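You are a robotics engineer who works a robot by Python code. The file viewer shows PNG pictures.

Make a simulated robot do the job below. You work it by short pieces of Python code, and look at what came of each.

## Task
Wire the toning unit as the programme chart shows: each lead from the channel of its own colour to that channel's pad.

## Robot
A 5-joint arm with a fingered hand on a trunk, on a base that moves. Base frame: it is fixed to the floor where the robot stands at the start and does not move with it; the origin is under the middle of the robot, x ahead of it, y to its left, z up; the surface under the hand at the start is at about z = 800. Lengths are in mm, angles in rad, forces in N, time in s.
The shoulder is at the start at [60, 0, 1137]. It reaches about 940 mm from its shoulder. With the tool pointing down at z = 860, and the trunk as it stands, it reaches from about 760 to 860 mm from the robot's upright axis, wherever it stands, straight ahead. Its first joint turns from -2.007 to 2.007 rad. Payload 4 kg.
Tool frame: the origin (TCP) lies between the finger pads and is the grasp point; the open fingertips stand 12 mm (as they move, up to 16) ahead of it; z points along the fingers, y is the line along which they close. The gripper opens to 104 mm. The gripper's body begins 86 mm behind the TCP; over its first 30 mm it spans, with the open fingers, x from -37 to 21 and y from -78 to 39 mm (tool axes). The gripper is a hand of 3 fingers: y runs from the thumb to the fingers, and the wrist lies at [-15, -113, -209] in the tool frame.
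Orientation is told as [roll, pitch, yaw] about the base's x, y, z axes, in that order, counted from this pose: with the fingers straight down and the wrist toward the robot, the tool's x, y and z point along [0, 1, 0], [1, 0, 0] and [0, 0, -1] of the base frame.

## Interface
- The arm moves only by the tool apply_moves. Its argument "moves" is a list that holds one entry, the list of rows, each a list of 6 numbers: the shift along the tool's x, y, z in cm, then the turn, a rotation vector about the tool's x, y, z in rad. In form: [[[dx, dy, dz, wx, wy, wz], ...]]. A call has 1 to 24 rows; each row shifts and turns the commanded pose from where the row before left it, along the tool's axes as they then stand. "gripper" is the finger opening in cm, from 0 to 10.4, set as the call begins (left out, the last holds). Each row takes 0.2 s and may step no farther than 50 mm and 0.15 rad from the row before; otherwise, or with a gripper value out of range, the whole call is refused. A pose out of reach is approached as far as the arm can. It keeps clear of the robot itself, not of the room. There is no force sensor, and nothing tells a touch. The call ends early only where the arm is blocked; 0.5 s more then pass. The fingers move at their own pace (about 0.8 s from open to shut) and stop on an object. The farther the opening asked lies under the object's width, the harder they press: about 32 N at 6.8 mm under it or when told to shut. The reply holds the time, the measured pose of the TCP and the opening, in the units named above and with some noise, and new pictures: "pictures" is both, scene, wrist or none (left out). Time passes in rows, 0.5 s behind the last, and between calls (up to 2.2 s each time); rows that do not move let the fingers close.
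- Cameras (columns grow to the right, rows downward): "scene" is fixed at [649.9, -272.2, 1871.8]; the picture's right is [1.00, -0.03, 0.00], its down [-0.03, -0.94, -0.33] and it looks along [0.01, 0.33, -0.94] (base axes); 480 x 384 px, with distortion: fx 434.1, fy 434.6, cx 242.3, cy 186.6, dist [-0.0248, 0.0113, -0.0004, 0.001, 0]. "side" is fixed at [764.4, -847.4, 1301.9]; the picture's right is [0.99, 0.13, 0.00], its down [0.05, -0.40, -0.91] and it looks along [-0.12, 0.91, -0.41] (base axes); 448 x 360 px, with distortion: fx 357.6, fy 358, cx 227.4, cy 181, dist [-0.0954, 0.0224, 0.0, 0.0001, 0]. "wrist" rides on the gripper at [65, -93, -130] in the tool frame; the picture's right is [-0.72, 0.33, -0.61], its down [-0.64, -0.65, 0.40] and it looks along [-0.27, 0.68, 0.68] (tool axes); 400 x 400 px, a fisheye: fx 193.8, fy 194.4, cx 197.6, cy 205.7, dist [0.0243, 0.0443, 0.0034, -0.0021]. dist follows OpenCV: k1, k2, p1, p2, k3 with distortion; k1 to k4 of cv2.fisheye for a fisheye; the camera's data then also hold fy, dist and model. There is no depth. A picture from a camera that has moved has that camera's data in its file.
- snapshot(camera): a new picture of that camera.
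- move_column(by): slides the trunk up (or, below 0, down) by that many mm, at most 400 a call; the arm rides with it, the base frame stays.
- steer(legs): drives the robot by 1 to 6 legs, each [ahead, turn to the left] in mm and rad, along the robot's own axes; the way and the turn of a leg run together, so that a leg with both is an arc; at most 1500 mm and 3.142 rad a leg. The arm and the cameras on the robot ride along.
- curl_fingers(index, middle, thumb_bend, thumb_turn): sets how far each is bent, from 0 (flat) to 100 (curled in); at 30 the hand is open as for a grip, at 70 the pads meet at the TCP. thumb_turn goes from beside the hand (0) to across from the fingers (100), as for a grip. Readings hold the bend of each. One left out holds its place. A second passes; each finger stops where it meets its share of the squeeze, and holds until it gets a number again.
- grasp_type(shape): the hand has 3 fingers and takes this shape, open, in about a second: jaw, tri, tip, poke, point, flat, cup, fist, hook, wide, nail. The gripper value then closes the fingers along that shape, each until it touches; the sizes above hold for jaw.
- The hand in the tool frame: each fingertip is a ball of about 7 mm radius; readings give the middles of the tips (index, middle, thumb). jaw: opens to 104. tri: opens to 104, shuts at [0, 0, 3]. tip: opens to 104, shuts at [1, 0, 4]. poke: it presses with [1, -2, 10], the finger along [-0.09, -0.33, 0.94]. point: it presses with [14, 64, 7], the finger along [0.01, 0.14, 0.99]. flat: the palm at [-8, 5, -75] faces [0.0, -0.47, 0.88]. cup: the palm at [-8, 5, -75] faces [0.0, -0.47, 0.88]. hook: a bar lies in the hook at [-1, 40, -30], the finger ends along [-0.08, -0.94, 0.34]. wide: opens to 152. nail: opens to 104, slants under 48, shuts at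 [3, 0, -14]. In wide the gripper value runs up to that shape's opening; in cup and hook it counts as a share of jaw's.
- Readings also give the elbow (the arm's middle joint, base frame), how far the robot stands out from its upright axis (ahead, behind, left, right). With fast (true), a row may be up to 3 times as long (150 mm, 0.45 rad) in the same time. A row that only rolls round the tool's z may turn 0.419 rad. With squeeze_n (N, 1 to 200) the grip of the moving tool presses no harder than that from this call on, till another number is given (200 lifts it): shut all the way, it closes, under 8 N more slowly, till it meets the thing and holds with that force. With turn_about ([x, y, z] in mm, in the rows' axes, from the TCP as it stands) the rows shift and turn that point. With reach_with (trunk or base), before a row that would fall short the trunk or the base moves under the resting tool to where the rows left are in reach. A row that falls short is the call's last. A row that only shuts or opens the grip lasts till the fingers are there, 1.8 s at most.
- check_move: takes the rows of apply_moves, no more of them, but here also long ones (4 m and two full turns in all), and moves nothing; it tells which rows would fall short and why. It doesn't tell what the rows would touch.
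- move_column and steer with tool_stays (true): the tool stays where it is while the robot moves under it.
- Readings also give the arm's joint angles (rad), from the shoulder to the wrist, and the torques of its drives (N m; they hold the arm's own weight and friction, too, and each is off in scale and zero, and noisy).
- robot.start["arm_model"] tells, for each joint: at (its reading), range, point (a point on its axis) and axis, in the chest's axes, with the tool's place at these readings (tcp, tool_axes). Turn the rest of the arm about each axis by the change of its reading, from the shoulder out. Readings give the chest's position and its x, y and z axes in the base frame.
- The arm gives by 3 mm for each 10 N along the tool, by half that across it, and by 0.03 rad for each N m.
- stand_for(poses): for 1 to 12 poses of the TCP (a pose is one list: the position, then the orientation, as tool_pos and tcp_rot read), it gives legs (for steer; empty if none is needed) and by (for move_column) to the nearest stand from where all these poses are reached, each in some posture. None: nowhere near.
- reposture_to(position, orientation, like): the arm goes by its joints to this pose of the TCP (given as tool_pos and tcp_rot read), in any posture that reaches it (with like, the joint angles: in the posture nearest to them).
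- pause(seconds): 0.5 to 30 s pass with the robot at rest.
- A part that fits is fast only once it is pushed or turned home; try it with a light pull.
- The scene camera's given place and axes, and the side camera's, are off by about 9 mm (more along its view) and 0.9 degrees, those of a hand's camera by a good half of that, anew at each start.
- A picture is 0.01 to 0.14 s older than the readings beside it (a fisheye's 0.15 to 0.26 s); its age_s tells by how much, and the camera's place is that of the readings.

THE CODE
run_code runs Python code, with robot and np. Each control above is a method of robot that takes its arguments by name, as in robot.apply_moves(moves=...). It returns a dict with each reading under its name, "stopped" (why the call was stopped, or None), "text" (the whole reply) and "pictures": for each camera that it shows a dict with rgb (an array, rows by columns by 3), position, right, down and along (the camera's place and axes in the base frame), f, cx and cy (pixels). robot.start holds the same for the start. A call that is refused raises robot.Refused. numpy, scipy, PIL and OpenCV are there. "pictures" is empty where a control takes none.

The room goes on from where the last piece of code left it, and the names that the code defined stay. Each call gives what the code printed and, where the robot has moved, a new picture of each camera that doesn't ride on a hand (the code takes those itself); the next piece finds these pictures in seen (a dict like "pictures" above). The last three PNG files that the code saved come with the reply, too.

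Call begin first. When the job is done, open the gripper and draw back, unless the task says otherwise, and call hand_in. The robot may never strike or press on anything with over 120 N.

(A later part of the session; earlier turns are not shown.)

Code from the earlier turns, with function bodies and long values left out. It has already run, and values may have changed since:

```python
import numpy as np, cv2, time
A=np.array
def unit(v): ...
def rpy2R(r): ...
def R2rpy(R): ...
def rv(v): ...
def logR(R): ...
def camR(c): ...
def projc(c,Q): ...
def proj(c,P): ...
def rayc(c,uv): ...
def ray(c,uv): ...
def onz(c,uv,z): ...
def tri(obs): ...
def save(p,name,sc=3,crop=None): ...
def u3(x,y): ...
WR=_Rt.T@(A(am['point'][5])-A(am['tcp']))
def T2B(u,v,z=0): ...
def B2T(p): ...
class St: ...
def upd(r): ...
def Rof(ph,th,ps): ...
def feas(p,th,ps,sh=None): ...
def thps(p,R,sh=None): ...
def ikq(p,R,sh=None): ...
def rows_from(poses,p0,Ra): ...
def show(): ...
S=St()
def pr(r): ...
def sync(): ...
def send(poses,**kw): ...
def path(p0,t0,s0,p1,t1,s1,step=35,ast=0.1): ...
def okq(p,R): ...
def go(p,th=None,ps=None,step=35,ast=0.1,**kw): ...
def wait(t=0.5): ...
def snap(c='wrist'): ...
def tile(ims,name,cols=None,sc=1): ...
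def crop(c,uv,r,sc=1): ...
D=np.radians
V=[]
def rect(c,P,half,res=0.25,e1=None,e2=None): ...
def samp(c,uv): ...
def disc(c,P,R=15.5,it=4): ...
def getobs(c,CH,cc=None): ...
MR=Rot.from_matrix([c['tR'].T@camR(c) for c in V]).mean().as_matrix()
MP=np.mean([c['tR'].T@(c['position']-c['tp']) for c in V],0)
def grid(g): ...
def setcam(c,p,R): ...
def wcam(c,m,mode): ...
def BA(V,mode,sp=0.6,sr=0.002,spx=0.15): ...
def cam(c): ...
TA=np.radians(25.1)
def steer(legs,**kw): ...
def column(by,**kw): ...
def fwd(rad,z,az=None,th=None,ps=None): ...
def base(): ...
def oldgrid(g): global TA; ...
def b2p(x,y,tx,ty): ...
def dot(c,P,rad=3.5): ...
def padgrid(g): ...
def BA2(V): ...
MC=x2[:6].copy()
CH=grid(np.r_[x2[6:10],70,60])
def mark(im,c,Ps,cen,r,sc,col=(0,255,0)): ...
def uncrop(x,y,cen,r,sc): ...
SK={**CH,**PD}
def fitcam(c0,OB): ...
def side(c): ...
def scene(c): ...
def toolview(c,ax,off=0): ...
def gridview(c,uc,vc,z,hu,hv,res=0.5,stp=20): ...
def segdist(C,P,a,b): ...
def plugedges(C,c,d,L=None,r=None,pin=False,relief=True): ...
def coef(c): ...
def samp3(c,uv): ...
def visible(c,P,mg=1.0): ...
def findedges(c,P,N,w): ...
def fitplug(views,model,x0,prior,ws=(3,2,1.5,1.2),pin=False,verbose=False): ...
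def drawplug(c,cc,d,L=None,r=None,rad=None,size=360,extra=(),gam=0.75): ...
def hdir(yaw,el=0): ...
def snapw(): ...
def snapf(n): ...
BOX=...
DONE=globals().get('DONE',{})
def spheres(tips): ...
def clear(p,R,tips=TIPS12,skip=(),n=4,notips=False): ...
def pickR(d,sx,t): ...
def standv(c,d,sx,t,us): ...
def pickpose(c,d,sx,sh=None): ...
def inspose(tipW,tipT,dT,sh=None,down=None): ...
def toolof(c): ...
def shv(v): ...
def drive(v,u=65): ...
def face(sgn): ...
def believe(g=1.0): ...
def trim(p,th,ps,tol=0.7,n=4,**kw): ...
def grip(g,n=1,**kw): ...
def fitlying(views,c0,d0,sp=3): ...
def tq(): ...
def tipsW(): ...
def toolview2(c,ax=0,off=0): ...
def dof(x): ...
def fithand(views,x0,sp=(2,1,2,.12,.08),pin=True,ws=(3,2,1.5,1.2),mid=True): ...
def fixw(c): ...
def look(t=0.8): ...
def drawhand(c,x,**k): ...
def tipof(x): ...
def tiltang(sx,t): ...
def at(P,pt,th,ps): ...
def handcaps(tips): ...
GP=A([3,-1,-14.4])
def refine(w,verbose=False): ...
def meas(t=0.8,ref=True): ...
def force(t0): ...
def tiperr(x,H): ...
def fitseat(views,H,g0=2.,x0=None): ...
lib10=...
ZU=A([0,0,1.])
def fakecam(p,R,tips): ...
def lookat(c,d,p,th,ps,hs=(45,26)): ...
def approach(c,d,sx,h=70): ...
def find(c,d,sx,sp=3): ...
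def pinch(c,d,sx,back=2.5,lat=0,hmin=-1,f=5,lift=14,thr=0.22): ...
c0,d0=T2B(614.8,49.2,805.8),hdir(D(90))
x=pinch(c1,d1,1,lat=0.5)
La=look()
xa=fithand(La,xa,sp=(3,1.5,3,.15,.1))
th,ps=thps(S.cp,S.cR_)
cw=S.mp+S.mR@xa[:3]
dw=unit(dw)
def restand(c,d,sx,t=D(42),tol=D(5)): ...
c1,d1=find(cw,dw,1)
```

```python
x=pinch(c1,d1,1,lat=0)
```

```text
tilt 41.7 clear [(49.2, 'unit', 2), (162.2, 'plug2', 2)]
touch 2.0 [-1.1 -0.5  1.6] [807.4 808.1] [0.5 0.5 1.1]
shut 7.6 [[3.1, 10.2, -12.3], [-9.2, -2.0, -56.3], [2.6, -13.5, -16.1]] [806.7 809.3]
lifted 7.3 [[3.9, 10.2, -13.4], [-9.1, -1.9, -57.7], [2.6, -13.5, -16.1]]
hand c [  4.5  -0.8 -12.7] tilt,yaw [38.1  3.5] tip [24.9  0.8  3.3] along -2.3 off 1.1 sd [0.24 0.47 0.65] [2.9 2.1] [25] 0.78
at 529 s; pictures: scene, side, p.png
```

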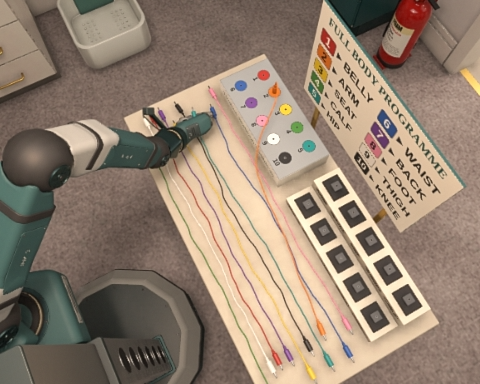

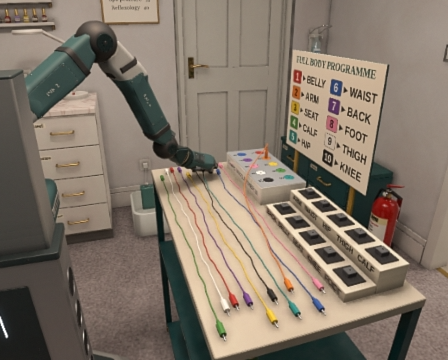

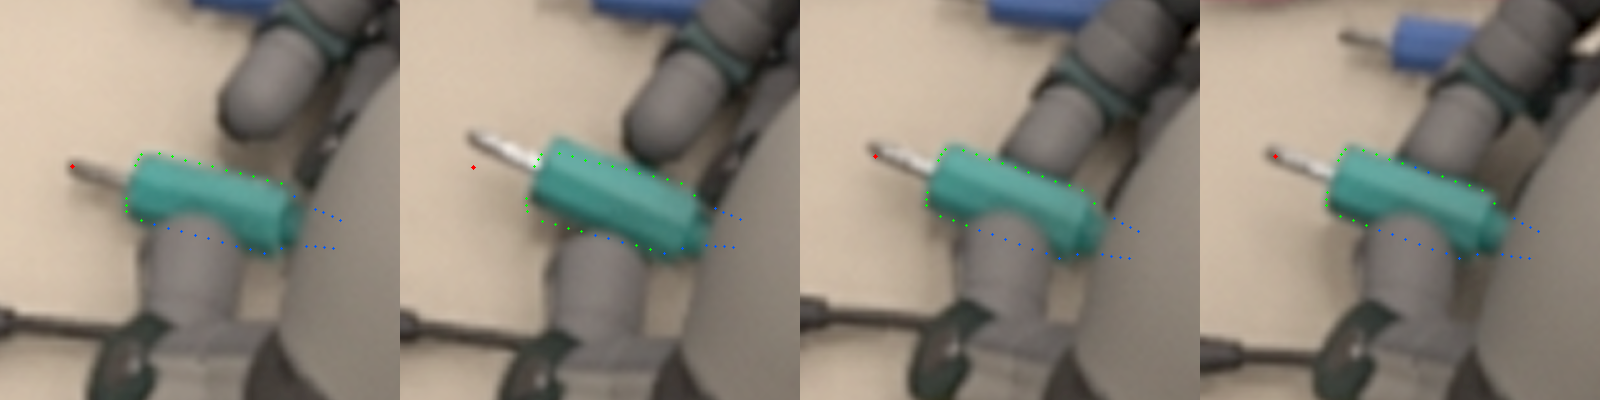

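```python
lib11=r'''
TPO=A([[3,18,-13.5],[-9,-3.5,-48],[2.5,-20,-15]])
def insclear(k,x,sh):
    p,R,th,ps=inspose(SK[k]-14*ZU,tipof(x),dof(x),sh)
    q,Dd=ikq(p,R,sh)
    c=[a for a in clear(p,R,TPO,n=9) if a[1]!=k and not(a[1]=='unit' and a[2] in(0,1,3,4))][0]
    return c,Dd,(q is not None and abs(q[0])<1.93 and Dd<680)
def choose(k,x,sx,pref=12):
    t=B2T(SK[k]); best=None; s0=B2T(S.sh)
    for v in [s0[1]]+[t[1]-sx*np.tan(D(a))*(t[0]-s0[0]) for a in range(-18,31,3)]:
        az=sx*np.degrees(np.arctan2(t[1]-v,t[0]-s0[0])); c,Dd,ok=insclear(k,x,T2B(s0[0],v,s0[2]))
        if not ok: continue
        sc=min(c[0],14)-0.08*abs(az-pref)+(1.0 if v==s0[1] else 0)
        if best is None or sc>best[0]: best=(sc,v,az,c,Dd)
    print('stand v %.0f az %.0f'%best[1:3],best[3],round(best[4])); return best[1]
def driveheld(v,chunk=110):
    """drive with a lead in the hand: short legs, the arm taking each back"""
    th,ps=thps(S.cp,S.cR_); home=S.cp.copy()
    while abs(v-B2T(S.sh)[1])>12:
        dv=np.clip(v-B2T(S.sh)[1],-chunk,chunk); q=home-T2B(0,dv/2)
        if okq(q,feas(q,th,ps)): go(q,th,ps,step=25)
        shv(B2T(S.sh)[1]+dv)
def carry(k,x,sx,v=None,pref=12,zc=None,f=12):
    grip(0,1,squeeze_n=f); H=SK[k]; t=B2T(H); c=B2T(S.cp); zc=zc or max(935,t[2]+80)
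    v=choose(k,x,sx,pref) if v is None else v
    go(T2B(c[0],c[1]-sx*25,870),step=15)
    p,R,th,ps=inspose(H+12*ZU,tipof(x),dof(x))
    vm=t[1] if abs(t[1]-c[1])>0 else c[1]
    um=float(np.clip(c[0],600,660)); vm=c[1]+np.clip(t[1]-c[1],-400,400)
    vm=min(vm,20) if sx>0 else max(vm,-560)
    s0=B2T(S.sh); lim=s0[1]-sx*np.tan(D(15))*(um-s0[0]); v1=max(vm,lim) if sx>0 else min(vm,lim)
    go(T2B(um,v1,zc),th,ps,step=20,ast=0.07)
    driveheld(v)
    p,R,th,ps=inspose(H+12*ZU,tipof(x),dof(x)); q=p.copy(); q[2]=zc
    go(T2B(um+30,B2T(q)[1],zc),th,ps,step=22); go(q,th,ps,step=20)
    La=look(); believe(0.8); x=fithand(La,x,sp=(1.5,1.2,1.5,.1,.1)); x=fithand(La,x,sp=(1.5,1.2,1.5,.1,.1),ws=(1.5,1.2))
    p,R,th,ps=inspose(H+12*ZU,tipof(x),dof(x)); print(trim(p,th,ps,step=12,n=2))
    Lb=look(0.5); x=fithand(Lb,x,sp=(.7,.7,.7,.05,.07),ws=(2,1.5,1.2)); print('width',S.r['width'],insclear(k,x,S.sh)[0])
    tile([drawhand(c_,x,extra=[H],size=400,rad=None if i%3==0 else 22) for i,c_ in enumerate(Lb+La)],'h.png',3); save(Lb[0],'w.png',1.5); return x
def insert(k,x,cams=1,dx=(0,0),fmax=15.5):
    H=SK[k]; Ht=H+T2B(*dx); grip(0,1,squeeze_n=16)
    for i in range(3):
        p,R,th,ps=inspose(Ht+3*ZU,tipof(x),dof(x)); e=trim(p,th,ps,step=4,tol=0.6,n=4)
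        x1=fithand([S.w] if cams==1 else look(0.5),x,sp=(.5,.5,.4,.03,.06),ws=(2,1.5,1.2)); mv=np.linalg.norm((tipof(x1)-tipof(x))); x=x1
        e=tiperr(x,Ht); print('hover',e)
        if np.hypot(*e[:2])<0.7: break
    t0=tq(); W_=[S.w]; S.t0=t0; S.ins=(p,th,ps); S.x=x
    for h in (-1,-3,-5,-7):
        go(p+(h-3)*ZU,th,ps,step=1.5); meas(.5); e=tiperr(x,H); F=force(t0); print(h,e,S.r['width'],F)
        if h in(-3,-7): W_.append(S.w)
        if F[2]>5 and e[2]>-3 :
            W_.append(S.w); go(p+2*ZU,th,ps,step=2); meas(); W_.append(S.w); tile([drawhand(w,x,extra=[H],size=400) for w in W_],'i.png',4); print('MISSED'); return False
    x2=fithand([S.w],x,sp=(2,2,2,.15,.15)); sh=x2[:3]-x[:3]
    if np.linalg.norm(sh)>2.5 or np.abs(x2[3:]-x[3:]).max()>D(10):
        tile([drawhand(w,x,extra=[H],size=400) for w in W_],'i.png',4); print('PLUG SHIFTED'); return False
    grip(0,1,squeeze_n=18); ez=e[2]; h=-9
    while h>-31:
        h-=3 if ez>-10.5 else 1.5
        go(p+(h-3)*ZU,th,ps,step=1.5); meas(.5); e=tiperr(x,H); F=force(t0); print(h,e,S.r['width'],F); dz=ez-e[2]; ez=e[2]
        if F[2]>fmax or (F[2]>12.8 and ez<-13.8) or ez<-17.5: break
    S.h=h; W_.append(S.w); xs,pl=fitseat([S.w],H,0.5)
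    tile([drawhand(w,x,extra=[H],size=400) for w in W_[:-1]]+[drawplug(S.w,*pl,extra=[H],size=400)],'i.png',4); return True
def release(k,name,g=2.4):
    H=SK[k]; p,th,ps=S.ins; F=force(S.t0)
    go(S.cp+ZU*max(0,F[2]-2)*0.65,th,ps,step=3); meas(.5); print('eased',force(S.t0))
    grip(g,4,squeeze_n=5); meas(.5); believe(0.8); print('open',S.r['width'],force(S.t0))
    go(S.cp+3*ZU,step=4); go(S.cp-S.cR_[:,2]*32,step=8); DONE[k]=name; meas(); wb=S.w
    go(S.cp-S.cR_[:,2]*30+35*ZU,step=12); meas(); wc=S.w
    xs,pl=fitseat([wb,wc],H,0.3); tile([drawplug(wb,*pl,size=400),drawplug(wc,*pl,size=400),wc['rgb']],'r.png'); return xs
'''
open('lib11.py','w').write(lib11);exec(lib11)
x=carry(5,x,1)
```

```text
stand v -270 az 6 (21.5, 'post1', 2) 594
hand c [  5.2  -1.5 -13.4] tilt,yaw [30.7 -1.4] tip [27.5 -2.1 -0.2] along -1.6 off 0.4 sd [0.14 0.23 0.25] [1.1 1. ] [25, 21, 22] 0.65
hand c [  5.2  -1.6 -13.5] tilt,yaw [30.2 -1.7] tip [27.7 -2.4 -0.4] along -1.7 off 0.4 sd [0.14 0.22 0.24] [1.1 1. ] [26, 22, 22] 0.59
[-0.451  0.333 -0.397]
hand c [  5.5  -1.2 -13. ] tilt,yaw [30.6  0.2] tip [27.9 -1.1  0.3] along -2.1 off 0.5 sd [0.15 0.21 0.23] [1.2 1.1] [17, 24, 13] 0.52
width 6.1 (22.5, 'post1', 1)
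at 546 s; pictures: scene, side, h.png, w.png
```

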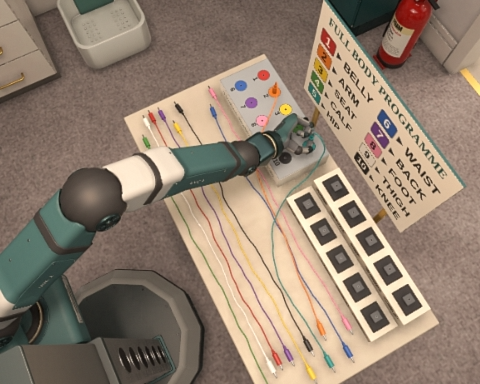

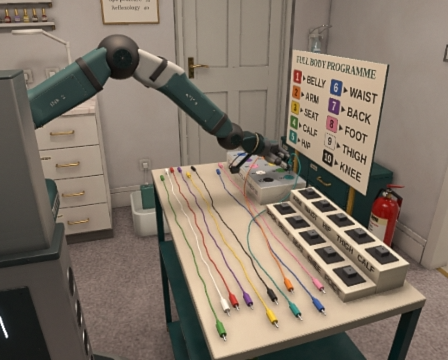

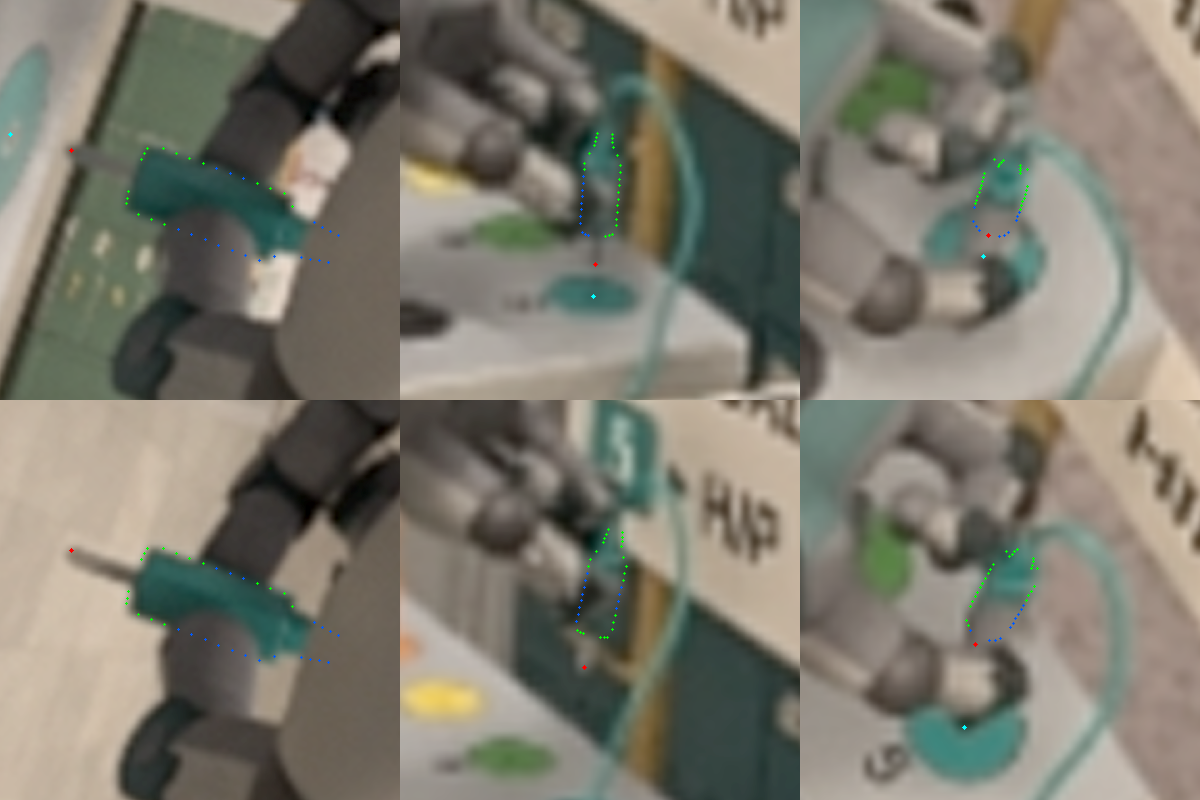

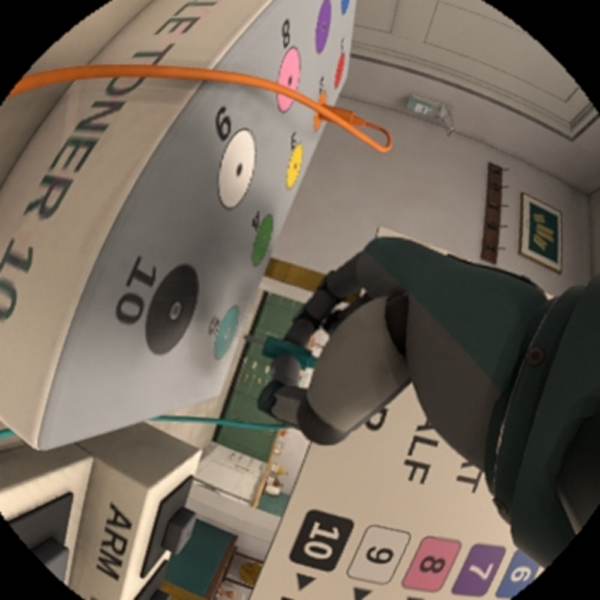

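```python
ok=insert(5,x)
```

```text
hand c [  5.2  -1.2 -13. ] tilt,yaw [30.3  1.1] tip [27.7 -0.7  0.1] along -2.2 off 0.4 sd [0.18 0.25 0.32] [1.5 1.2] [23] 0.38
hover [0.2 0.7 3.4]
hand c [  4.8  -1.2 -13.1] tilt,yaw [30.5 -1.5] tip [27.2 -1.9  0.1] along -1.9 off 0.7 sd [0.18 0.25 0.32] [1.6 1.3] [20] 0.52
hover [-0.6 -1.1  3.9]
hand c [  4.7  -1.3 -13. ] tilt,yaw [30.2 -0.5] tip [27.2 -1.5  0. ] along -1.8 off 0.8 sd [0.18 0.25 0.32] [1.5 1.2] [22] 0.52
hover [-0.2  0.   2.9]
-1 [ 0.2  0.2 -1.4] 5.8 [ 0.1 -0.1 -0.2]
-3 [-0.5 -0.3 -2.4] 5.8 [0.4 0.5 2.1]
-5 [ 0.1  0.2 -3.9] 5.8 [-0.4  0.4  3.4]
-7 [ 1.   0.7 -5.1] 5.9 [-1.4  0.3  3.2]
hand c [  5.9  -1.7 -13.1] tilt,yaw [28.7 -2.9] tip [28.7 -3.  -0.6] along -3.5 off 0.7 sd [0.4  0.59 0.82] [4.5 3.2] [23] 0.55
-12 [-0.3 -0.7 -9.2] 5.5 [-1.7 -1.2  6.9]
-15 [ -0.5   0.8 -10.5] 5.9 [-4.8 -1.7 11. ]
-16.5 [ -0.   -0.4 -11.7] 6.0 [-4.7 -0.3 12.1]
-18.0 [ -1.    0.3 -13.8] 6.0 [-3.7 -1.1  9.3]
-19.5 [ -0.7   0.1 -14.3] 6.0 [-4.9 -1.8 10.5]
-21.0 [  0.4   0.9 -14.6] 5.9 [-7.4 -2.3 14.1]
  gap 0.7 (sd 0.3) lean [-0.4  2. ] [13] 0.51
at 570 s; pictures: scene, side, i.png
```

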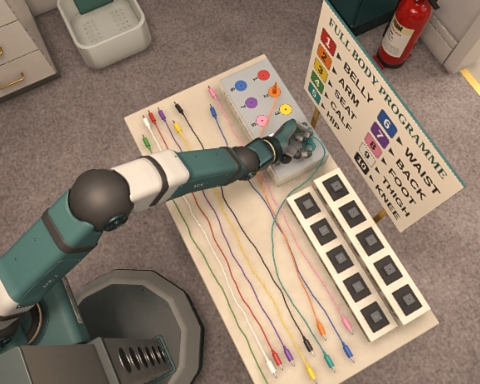

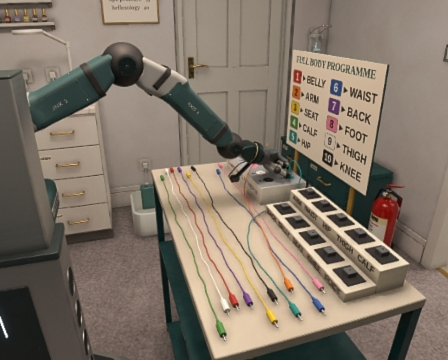

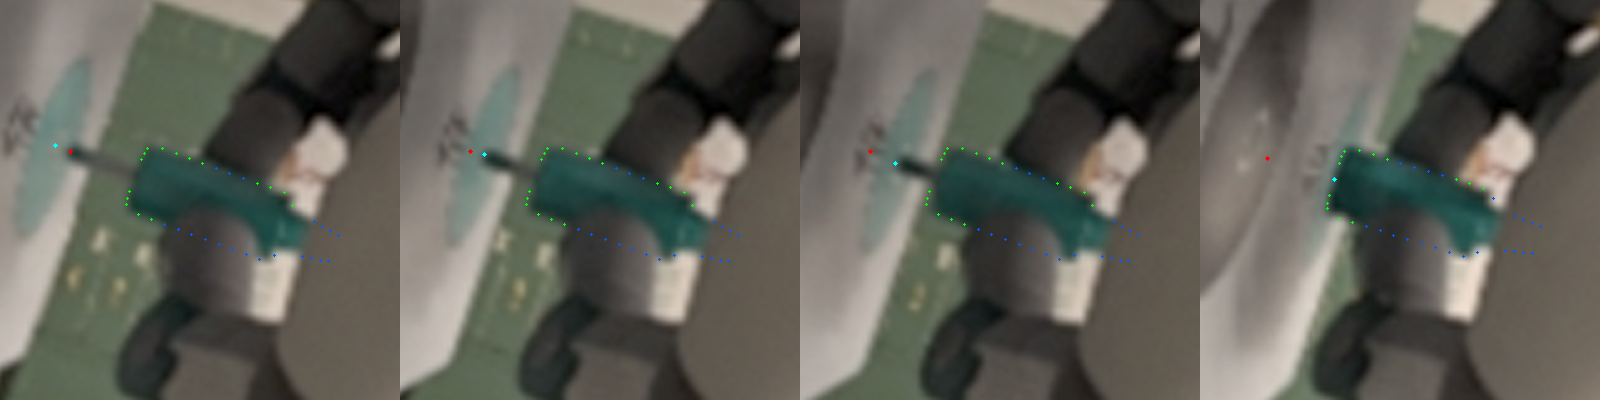

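```python
def more(k,dh=2):
    p,th,ps=S.ins;S.h-=dh;go(p+(S.h-3)*ZU,th,ps,step=1.5);meas(.5);print(S.h,tiperr(S.x,SK[k]),S.r['width'],force(S.t0));return fitseat([S.w],SK[k],0.5)
more(5)
release(5,'teal')
```

```text
-23.0 [  0.4   1.2 -14.8] 6.0 [-7.4 -3.5 17. ]
  gap 0.6 (sd 0.3) lean [-0.3  1.8] [14] 0.59
eased [-0.6 -2.5  2.3]
open 24.5 [-1.   1.6  0.6]
  gap 0.3 (sd 0.2) lean [ 0.8 -1.7] [25, 36] 0.71
at 579 s; pictures: scene, side, r.png
```

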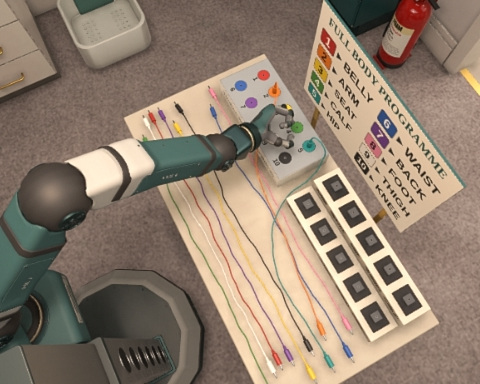

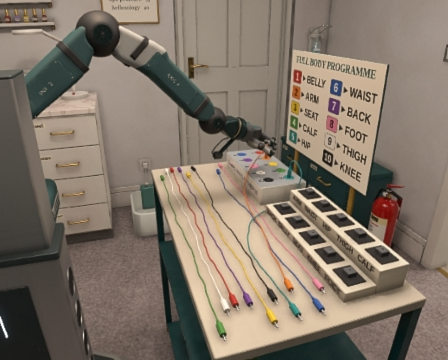

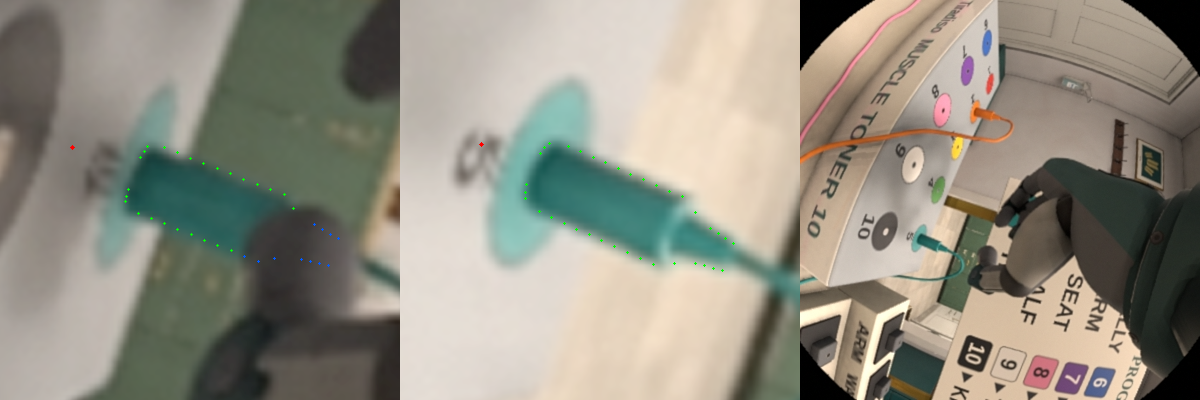

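```python
def getplug(uv,yaw,sx,t=44,**kw):
    c,d=T2B(*uv,805.8),hdir(D(yaw))
    if S.cp[2]<955: go(A([*S.cp[:2],965]),step=25)
    grip(kw.pop('g',1.8),1,squeeze_n=5)
    for i in range(3):
        mv=restand(c,d,sx,D(t),D(3.5))
        if i and not mv: break
        c,d=find(c,d,sx)
    return c,d
c1,d1=getplug((466.7,49.8),90,1)
x=pinch(c1,d1,1)
```

```text
lying [467.5  49.9 806.1] 89.4 [0.16 0.19 0.27 0.01] [36, 36] 0.73
lying [467.5  49.9 806.1] 89.3 [0.16 0.19 0.27 0.01] [36, 36] 0.74
tilt 45.0 clear [(194.1, 'unit', 2), (305.3, 'plug2', 2)]
touch 3.0 [ 1.8 -0.   2.5] [808.9 808.8] [-0.8 -0.2  1.8]
shut 7.5 [[2.9, 10.0, -14.0], [-9.1, -3.5, -55.3], [3.1, -12.8, -15.0]] [808.8 809.7]
lifted 7.5 [[2.9, 10.0, -14.0], [-9.0, -3.3, -56.6], [3.1, -12.8, -15.0]]
hand c [  3.5  -0.8 -11.6] tilt,yaw [43.9  3.9] tip [22.2  1.   6.4] along -2.4 off 1.8 sd [0.27 0.49 0.69] [3.2 2.3] [14] 0.69
at 605 s; pictures: scene, side, f.png, p.png
```

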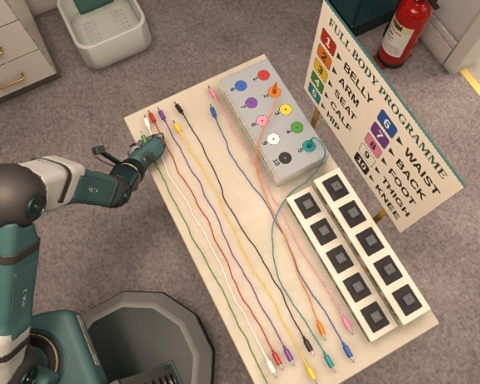

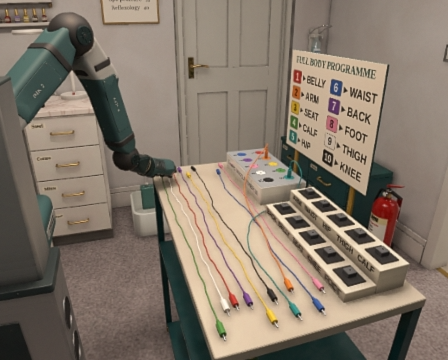

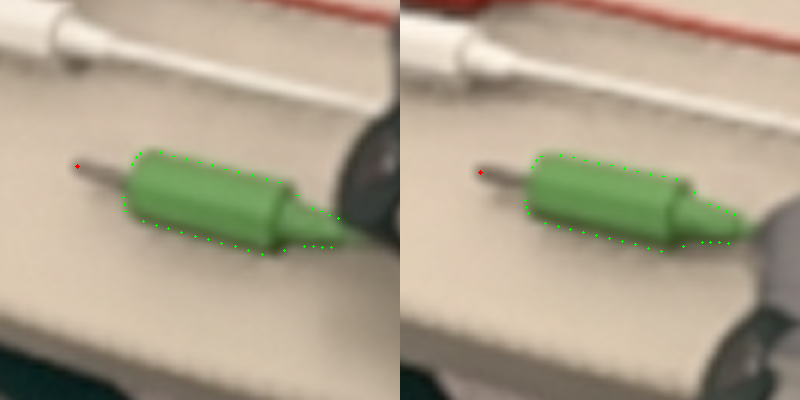

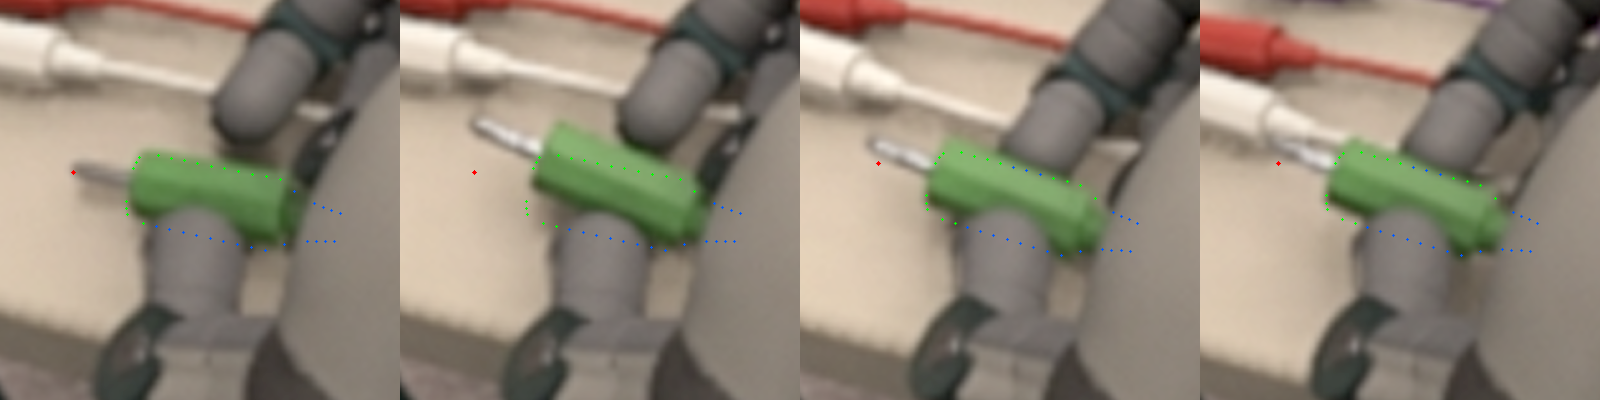

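```python
lib12=r'''
import io,contextlib
def edgescore(views,x):
    s_=0
    for c in views:
        P,N,K=plugedges(c['position'],c['tp']+c['tR']@x[:3],c['tR']@dof(x),pin=True); v=visible(c,P,0.)
        uv=proj(c,P); n=proj(c,P+0.3*N)-uv; n/=np.linalg.norm(n,axis=1)[:,None]
        g=np.linalg.norm(samp3(c,uv+0.5*n)-samp3(c,uv-0.5*n),axis=1); s_+=(np.minimum(g,45)*v).sum()
    return s_
def fitmulti(views,x,dts=(0,-8,-16,8),dys=(0,),sp=(1.3,1,1.3,.09,.09)):
    best=None; m=(views[0]['tips'][0]+views[0]['tips'][2])/2
    for dt in dts:
        for dy in dys:
            x0=x.copy(); x0[3]+=D(dt); x0[4]+=D(dy); x0[:3]=m+rv([0,-D(dt),0])@(x[:3]-m)
            o=io.StringIO()
            with contextlib.redirect_stdout(o): x1=fithand(views,x0,sp=sp); o.seek(0);o.truncate(); x1=fithand(views,x1,sp=sp,ws=(1.5,1.2))
            sc=edgescore(views,x1)
            if best is None or sc>best[0]: best=(sc,x1,o.getvalue())
    print(best[2].strip(),'score %.0f'%best[0]); return best[1]
'''
open('lib12.py','w').write(lib12);exec(lib12)
lib10=lib10.replace("x1=fithand([S.w],x,sp=(1,1,1.5,.07,.07))","x1=fitmulti([S.w],x)");exec(lib10)
lib11=lib11.replace("x=fithand(La,x,sp=(1.5,1.2,1.5,.1,.1)); x=fithand(La,x,sp=(1.5,1.2,1.5,.1,.1),ws=(1.5,1.2))","x=fitmulti(La,x,dts=(0,-8,8))");exec(lib11)
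x=fitmulti([S.w],x)
x=carry(4,x,1)
```

```text
hand c [  4.6  -1.1 -12.9] tilt,yaw [41.7  8.6] tip [23.8  2.8  4.2] along -2.3 off 0.2 sd [0.27 0.48 0.66] [3.7 2.5] [24] 0.69 score 1195
stand v -365 az 17 (17.2, 'plug5', 4) 641
hand c [  5.3  -1.8 -12.9] tilt,yaw [28.4  0.7] tip [28.2 -1.5 -0.6] along -2.3 off 0.3 sd [0.18 0.28 0.31] [1.6 1.4] [25, 13, 19] 0.53 score 2520
[-0.278 -0.586 -0.373]
hand c [  5.3  -2.  -12.9] tilt,yaw [28.7 -0.5] tip [28.1 -2.2 -0.4] along -2.3 off 0.3 sd [0.19 0.26 0.31] [1.6 1.3] [26, 15, 18] 0.64
width 6.3 (17.5, 'plug5', 4)
at 624 s; pictures: scene, side, h.png, w.png
```

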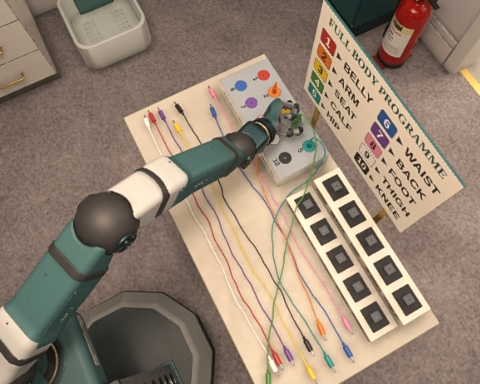

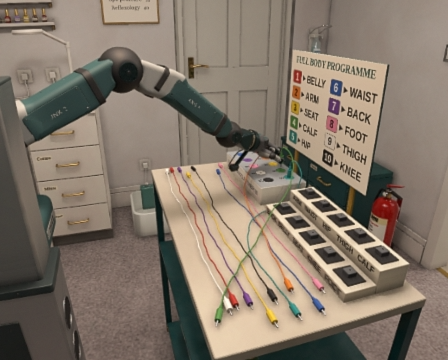

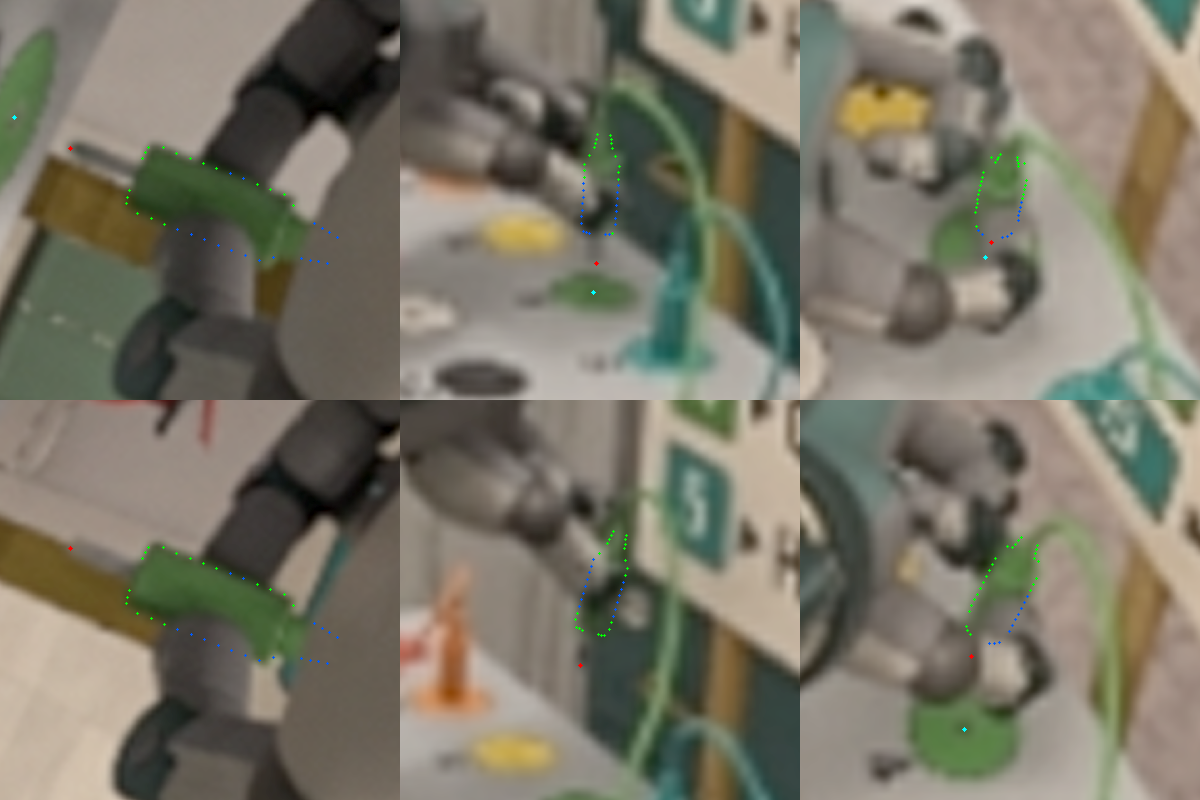

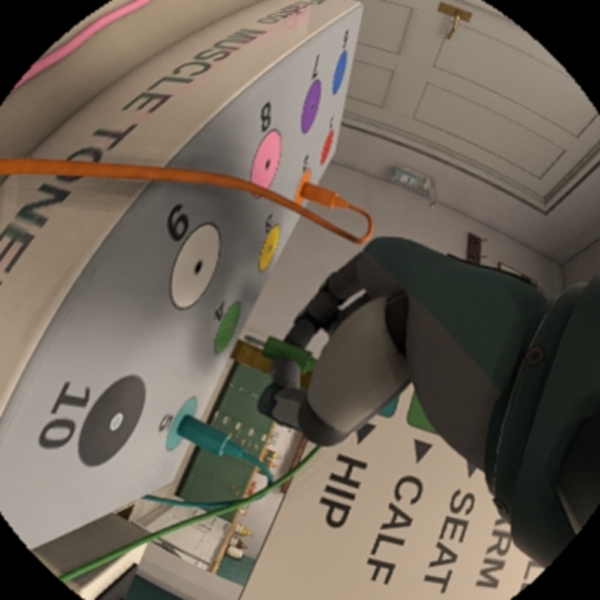

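```python
ok=insert(4,x)
if ok: more(4,1.5)
```

```text
hand c [  5.2  -1.8 -13.1] tilt,yaw [28.5 -2. ] tip [28.1 -2.7 -0.7] along -2.1 off 0.4 sd [0.18 0.25 0.32] [1.6 1.2] [25] 0.56
hover [-0.2 -0.9  2.9]
hand c [  5.2  -1.9 -13.2] tilt,yaw [28.3 -2. ] tip [28.1 -2.8 -0.9] along -2.1 off 0.3 sd [0.18 0.25 0.32] [1.6 1.2] [24] 0.53
hover [-0.9 -0.5  3.1]
hand c [  5.2  -1.8 -13.2] tilt,yaw [28.1 -1. ] tip [28.1 -2.3 -1. ] along -2.1 off 0.3 sd [0.18 0.25 0.32] [1.5 1.2] [24] 0.51
hover [0.2 0.7 2.8]
-1 [ 0.2  0.6 -1.4] 6.3 [-0.1 -0.4  0.2]
-3 [-0.4  1.  -3.1] 6.3 [-0.9 -0.2  2.3]
-5 [-0.4  1.4 -4.7] 5.8 [-0.5  0.4  2.2]
-7 [-0.5  1.2 -5.5] 5.8 [-1.9  0.7  4.5]
hand c [  3.9  -1.5 -14.1] tilt,yaw [31.5 -3. ] tip [26.  -2.8 -0.5] along -1.1 off 0.2 sd [0.36 0.55 0.76] [4.7 3.4] [25] 0.67
-12 [ 0.7  1.5 -8.9] 5.8 [-3.6 -0.8  6.7]
-15 [ 0.6  1.8 -9.9] 5.8 [-5.  -1.5 11.2]
-18 [  0.7   2.1 -10.5] 5.9 [-7.2 -2.7 14.6]
-19.5 [  1.    2.3 -11.3] 6.0 [-10.6  -3.4  18.1]
  gap 3.3 (sd 0.3) lean [-0.   5.8] [14] 0.84
-21.0 [ -0.2   1.1 -12.4] 6.1 [-9.8 -3.9 19.2]
  gap 3.1 (sd 0.3) lean [-1.4  3.1] [14] 0.6
at 649 s; pictures: scene, side, i.png
```

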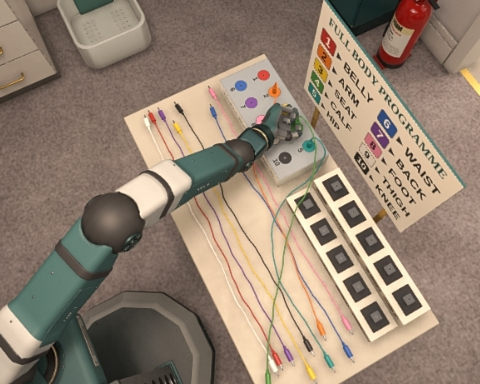

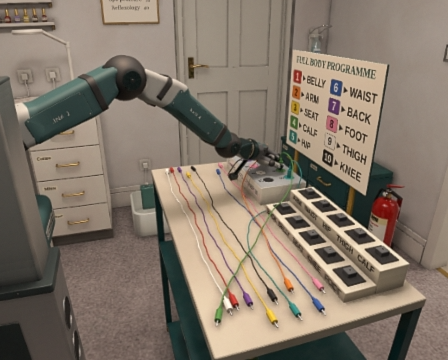

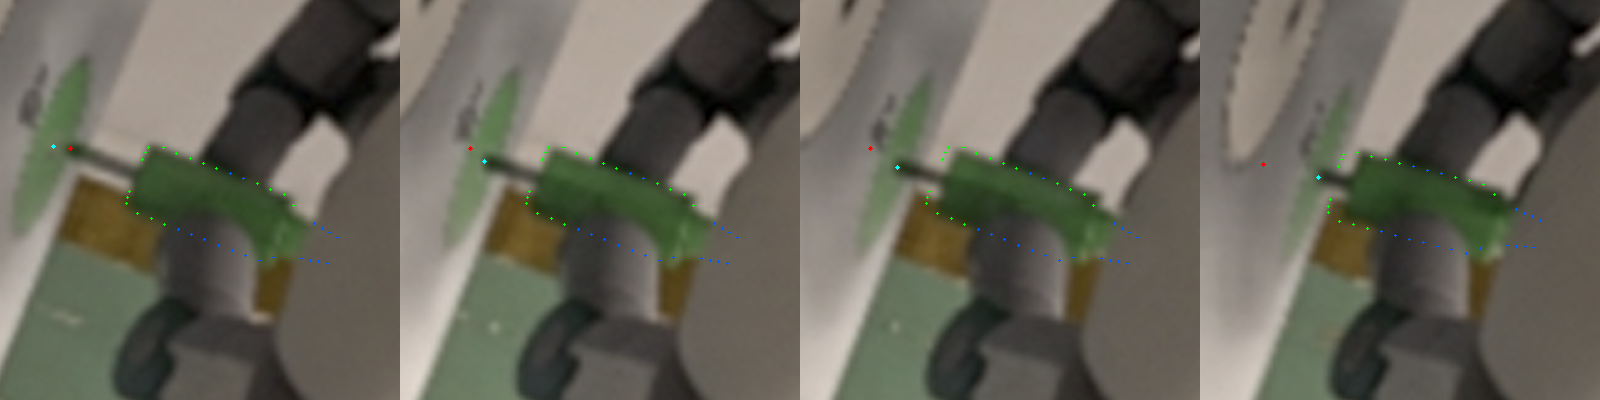

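```python
def partclear(p,R,tips,nm='unit'):
    P,Rr,I=spheres(tips);Q=B2T(p+P@R.T);lo,hi=BOX[nm];q=np.maximum(A(lo)-Q,Q-A(hi));dd=np.linalg.norm(np.maximum(q,0),axis=1)+np.minimum(q.max(1),0)-Rr
    return A([dd[I==j].min() for j in range(I.max()+1)]).round()
print(partclear(S.mp,S.mR,A(S.r['fingertips'])),B2T(S.w['position']))
print('cmd-meas',B2T(S.cp-S.mp),np.degrees(A(thps(S.mp,S.mR))-A(thps(S.cp,S.cR_))))
H=CH[4];p,th,ps=S.ins;wa=S.w
def axes():
    W=S.p+S.R@WR-S.sh;e=unit([W[0],W[1],0]);return e,np.cross(ZU,e)
go(S.cp+7*ZU,th,ps,step=2);meas(.5);print(tiperr(S.x,H),force(S.t0));fitseat([S.w],H,6)
for i in range(3):
    F=force(S.t0);e,l=axes();go(S.cp+0.2*(F[0]*e+F[1]*l),th,ps);meas(.5);print(tiperr(S.x,H),force(S.t0),B2T(S.cp-S.mp));xs,pl=fitseat([S.w],H,6)
tile([drawplug(S.w,*pl,size=500,extra=[H]),cv2.resize(S.w['rgb'],(500,500))],'a.png')
```

```text
[ 8. 10. 18. 10.  9. 18. 33. 32. 31. 33. 55. 51. 54. 71. 36. 51.] [ 670.127 -159.533  878.738]
cmd-meas [ 0.496 -0.483 -8.645] [0.487 0.188]
[  0.7   1.4 -11.3] [-3.7 -0.9  7.2]
  gap 4.7 (sd 0.3) lean [-1.1  3.9] [13] 0.75
[  0.8   1.1 -11.2] [-2.   0.3  6.7] [-1.223 -1.009 -2.884]
  gap 4.8 (sd 0.3) lean [-1.3  3.3] [13] 0.68
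[  0.4   1.  -11.2] [-2.2 -0.2  7.1] [-1.248 -0.92  -2.874]
  gap 4.5 (sd 0.3) lean [-1.   2.5] [13] 0.9
[  0.4   1.  -11.2] [-1.5 -0.6  6.8] [-1.686 -1.122 -2.864]
  gap 4.5 (sd 0.3) lean [-1.   2.5] [13] 0.93
at 654 s; pictures: scene, side, a.png
```

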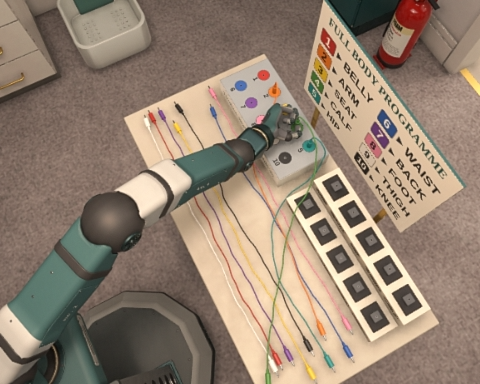

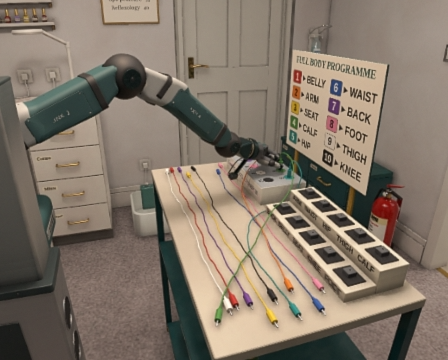

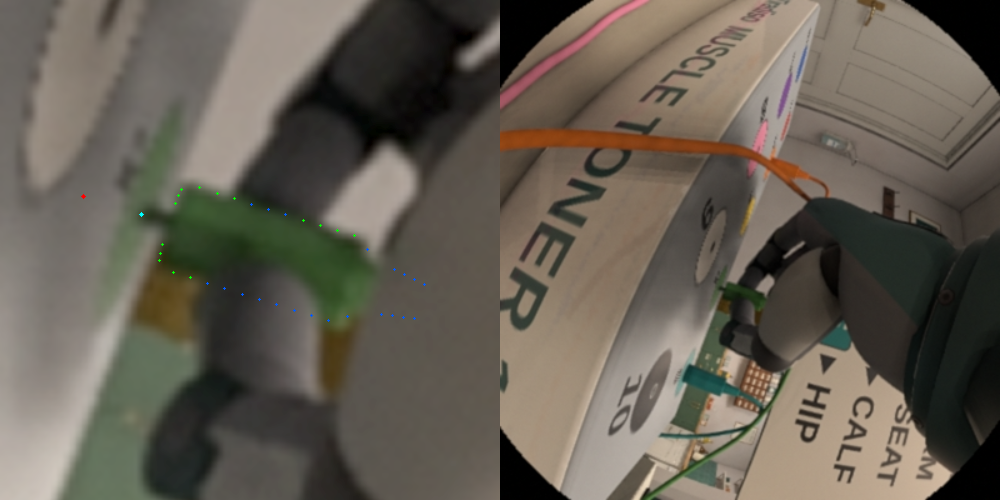

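```python
def push(k,fmax=17,g=None,n=14,seat=True):
    H=SK[k];p,th,ps=S.ins;ez=tiperr(S.x,H)[2];F=force(S.t0);g=max(0,13.5+ez) if g is None else g;over=0
    for i in range(n):
        e,l=axes();dz=2.5 if F[2]<9 else 1.5
        go(S.cp-dz*ZU+0.15*(F[0]*e+F[1]*l)-0.1*dz*e,th,ps,step=1.5);meas(.5);er=tiperr(S.x,H);F=force(S.t0)
        g=max(0,g-max(0,ez-er[2])*0.8);ez=er[2]
        print(er,S.r['width'],F,end=' ')
        if seat: xs,S.pl=fitseat([S.w],H,g);g=xs[0]
        else: print()
        if F[2]>fmax or (F[2]>13.5 and (g<1.0 if seat else ez<-13.8)) or ez<-19: break
    return g
g=push(4,g=4.5)
tile([drawplug(S.w,*S.pl,size=500,extra=[H])],'a.png')
```

```text
[ -1.    1.4 -11.5] 5.6 [-2.9 -0.9 12.1]   gap 4.8 (sd 0.3) lean [-1.1  4.3] [12] 1.01
[ -1.2   0.8 -11.7] 5.6 [-4.9 -1.4 14.6]   gap 4.8 (sd 0.3) lean [-0.9  2.6] [11] 0.71
[ -1.1   0.3 -12.1] 5.7 [-3.2  0.2 16.3]   gap 4.5 (sd 0.3) lean [-1.1  1.6] [14] 0.84
[ -1.6   0.2 -12.5] 5.7 [-4.7 -0.5 19.4]   gap 4.3 (sd 0.3) lean [-0.4  2.1] [14] 0.75
at 658 s; pictures: scene, side, a.png
```

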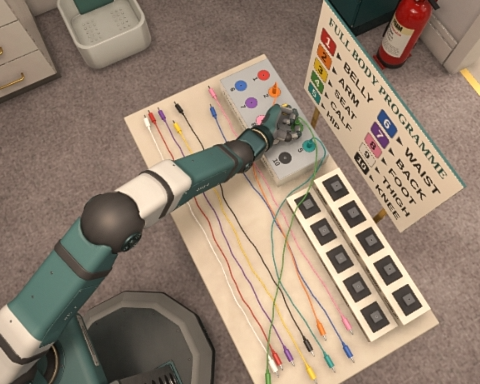

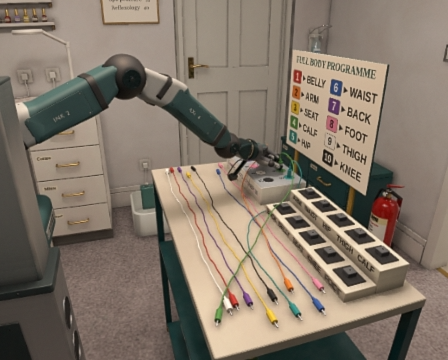

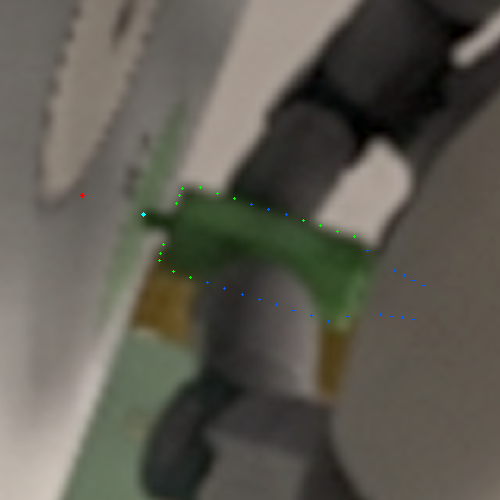

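```python
La=look(.5);xs,pl=fitseat(La,H,4.3)
tile([drawplug(c,*pl,size=450,extra=[H],rad=None if i==0 else 16) for i,c in enumerate(La)],'a.png')
c0_=S.cp.copy()+2*ZU;e,l=axes()
for a,b in ((-1.5,0),(0,-1.5),(1.5,0),(0,1.5),(-3,0),(0,-3),(0,0)):
    go(c0_+a*e+b*l,th,ps,step=1.5);meas(.5);print((a,b),tiperr(S.x,H),S.r['width'],force(S.t0),end='');xs,pl=fitseat([S.w],H,max(0,xs[0]-0.5))
    if xs[0]<2.5: break
```

```text
gap 4.6 (sd 0.2) lean [-3.8  1.3] [14, 14, 19] 0.69
(-1.5, 0) [ -3.    0.2 -11.7] 5.7 [-2.4  1.  16.3]  gap 4.8 (sd 0.3) lean [-1.1  3.5] [13] 1.1
(0, -1.5) [ -2.8   0.  -11.6] 5.7 [-3.1  1.4 15.6]  gap 4.8 (sd 0.3) lean [-1.   3.2] [13] 0.99
(1.5, 0) [ -2.2  -0.  -12.1] 5.7 [-4.7 -1.1 14.1]  gap 4.3 (sd 0.3) lean [-0.9  2.3] [13] 0.77
(0, 1.5) [ -2.6   0.1 -12.1] 5.5 [-4.8 -3.5 14.4]  gap 4.2 (sd 0.3) lean [-1.   2.5] [14] 0.71
(-3, 0) [ -2.6  -1.2 -11.6] 5.4 [ 0.2 -0.5 16.3]  gap 4.7 (sd 0.3) lean [ 0.1 -0.2] [12] 0.87
(0, -3) [ -1.9  -1.5 -12.4] 5.5 [-4.1  3.5 15. ]  gap 4.0 (sd 0.3) lean [-0.1 -1.5] [13] 0.47
(0, 0) [ -1.5  -0.5 -12.3] 5.5 [-5.1 -2.6 13.8]  gap 4.1 (sd 0.3) lean [-0.6  0.2] [15] 0.46
at 667 s; pictures: scene, side, a.png
```

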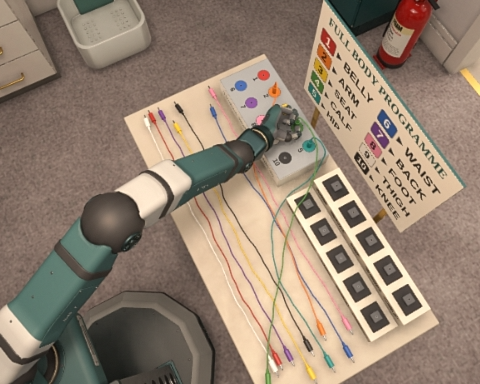

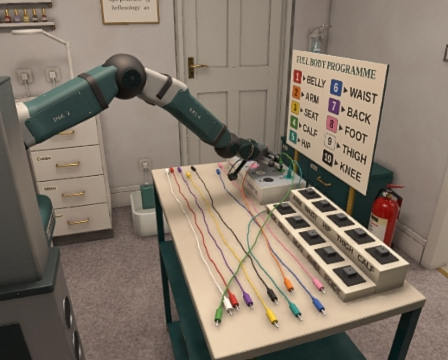

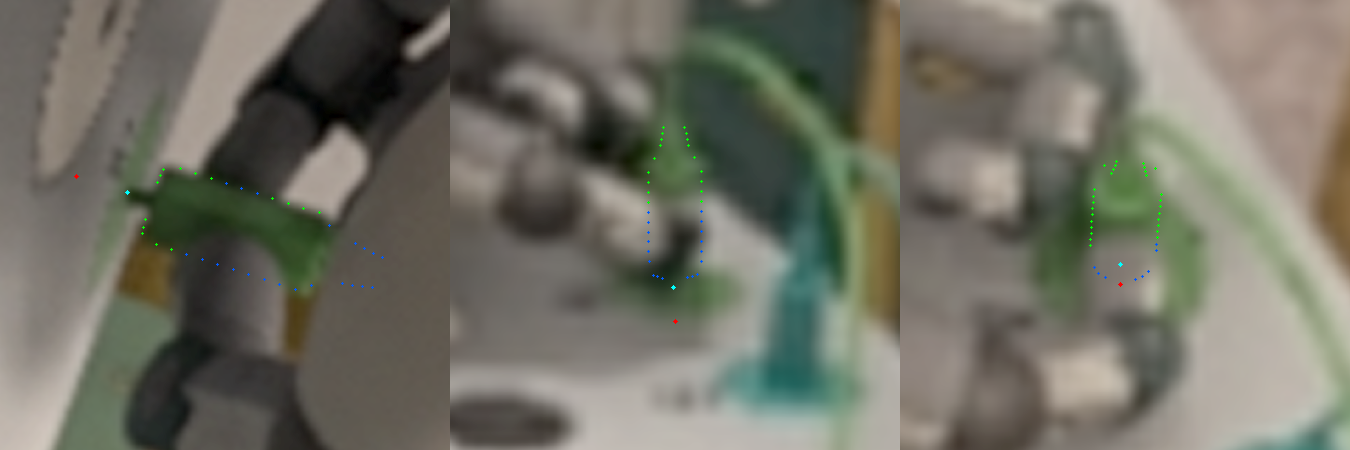

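```python
go(S.cp+5*ZU+T2B(2.0,0),th,ps,step=1.5);meas(.5);print(tiperr(S.x,H),force(S.t0))
grip(0,1,squeeze_n=24);La=look(.5);xs,pl=fitseat(La,H,4.3);print(S.r['width'],S.r['fingertips'])
for i in range(9):
    er=tiperr(S.x,H);lean=xs[1:]
    go(S.cp-1.5*ZU-A([*lean,0])*8,th,ps,step=1.5);La=look(.5);F=force(S.t0);print(tiperr(S.x,H),S.r['width'],F,end='');xs,pl=fitseat(La,H,max(0,xs[0]-max(0,er[2]-tiperr(S.x,H)[2])*.8))
    if F[2]>25 or (xs[0]<0.9 and F[2]>13): break
tile([drawplug(c,*pl,size=450,extra=[H],rad=None if i==0 else 16) for i,c in enumerate(La)],'a.png')
```

```text
[ -0.9   0.4 -12. ] [-2.6 -1.3  5. ]
  gap 3.8 (sd 0.1) lean [-1.7  1.6] [14, 13, 14] 0.53
5.3 [[3.3, 9.1, -12.9], [-8.9, -2.0, -58.1], [2.5, -11.1, -15.9]]
[ -0.7   0.2 -12.2] 5.3 [-2.4 -1.   6.1]  gap 3.7 (sd 0.1) lean [-1.6  1.6] [13, 12, 13] 0.58
[ -1.    0.3 -12.2] 5.3 [-2.   0.2  7.8]  gap 3.8 (sd 0.1) lean [-1.3  1.7] [14, 13, 15] 0.65
[ -1.2   0.1 -13.5] 5.7 [-5.3 -1.2 10.5]  gap 3.1 (sd 0.1) lean [-2.   1.7] [14, 12, 18] 0.49
[ -0.7  -0.1 -15.1] 5.7 [-3.8  0.4 10.6]  gap 1.4 (sd 0.1) lean [-1.9  0.7] [15, 13, 16] 0.56
[ -0.7  -1.1 -15.9] 5.7 [-3.8  0.8 11.9]  gap 0.8 (sd 0.1) lean [-4.9 -3. ] [14, 13, 21] 0.58
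[ -0.7  -1.  -16.8] 5.8 [-6.6  0.8 15.2]  gap 0.4 (sd 0.1) lean [-2.5 -2.1] [15, 13, 19] 0.65
at 676 s; pictures: scene, side, a.png
```

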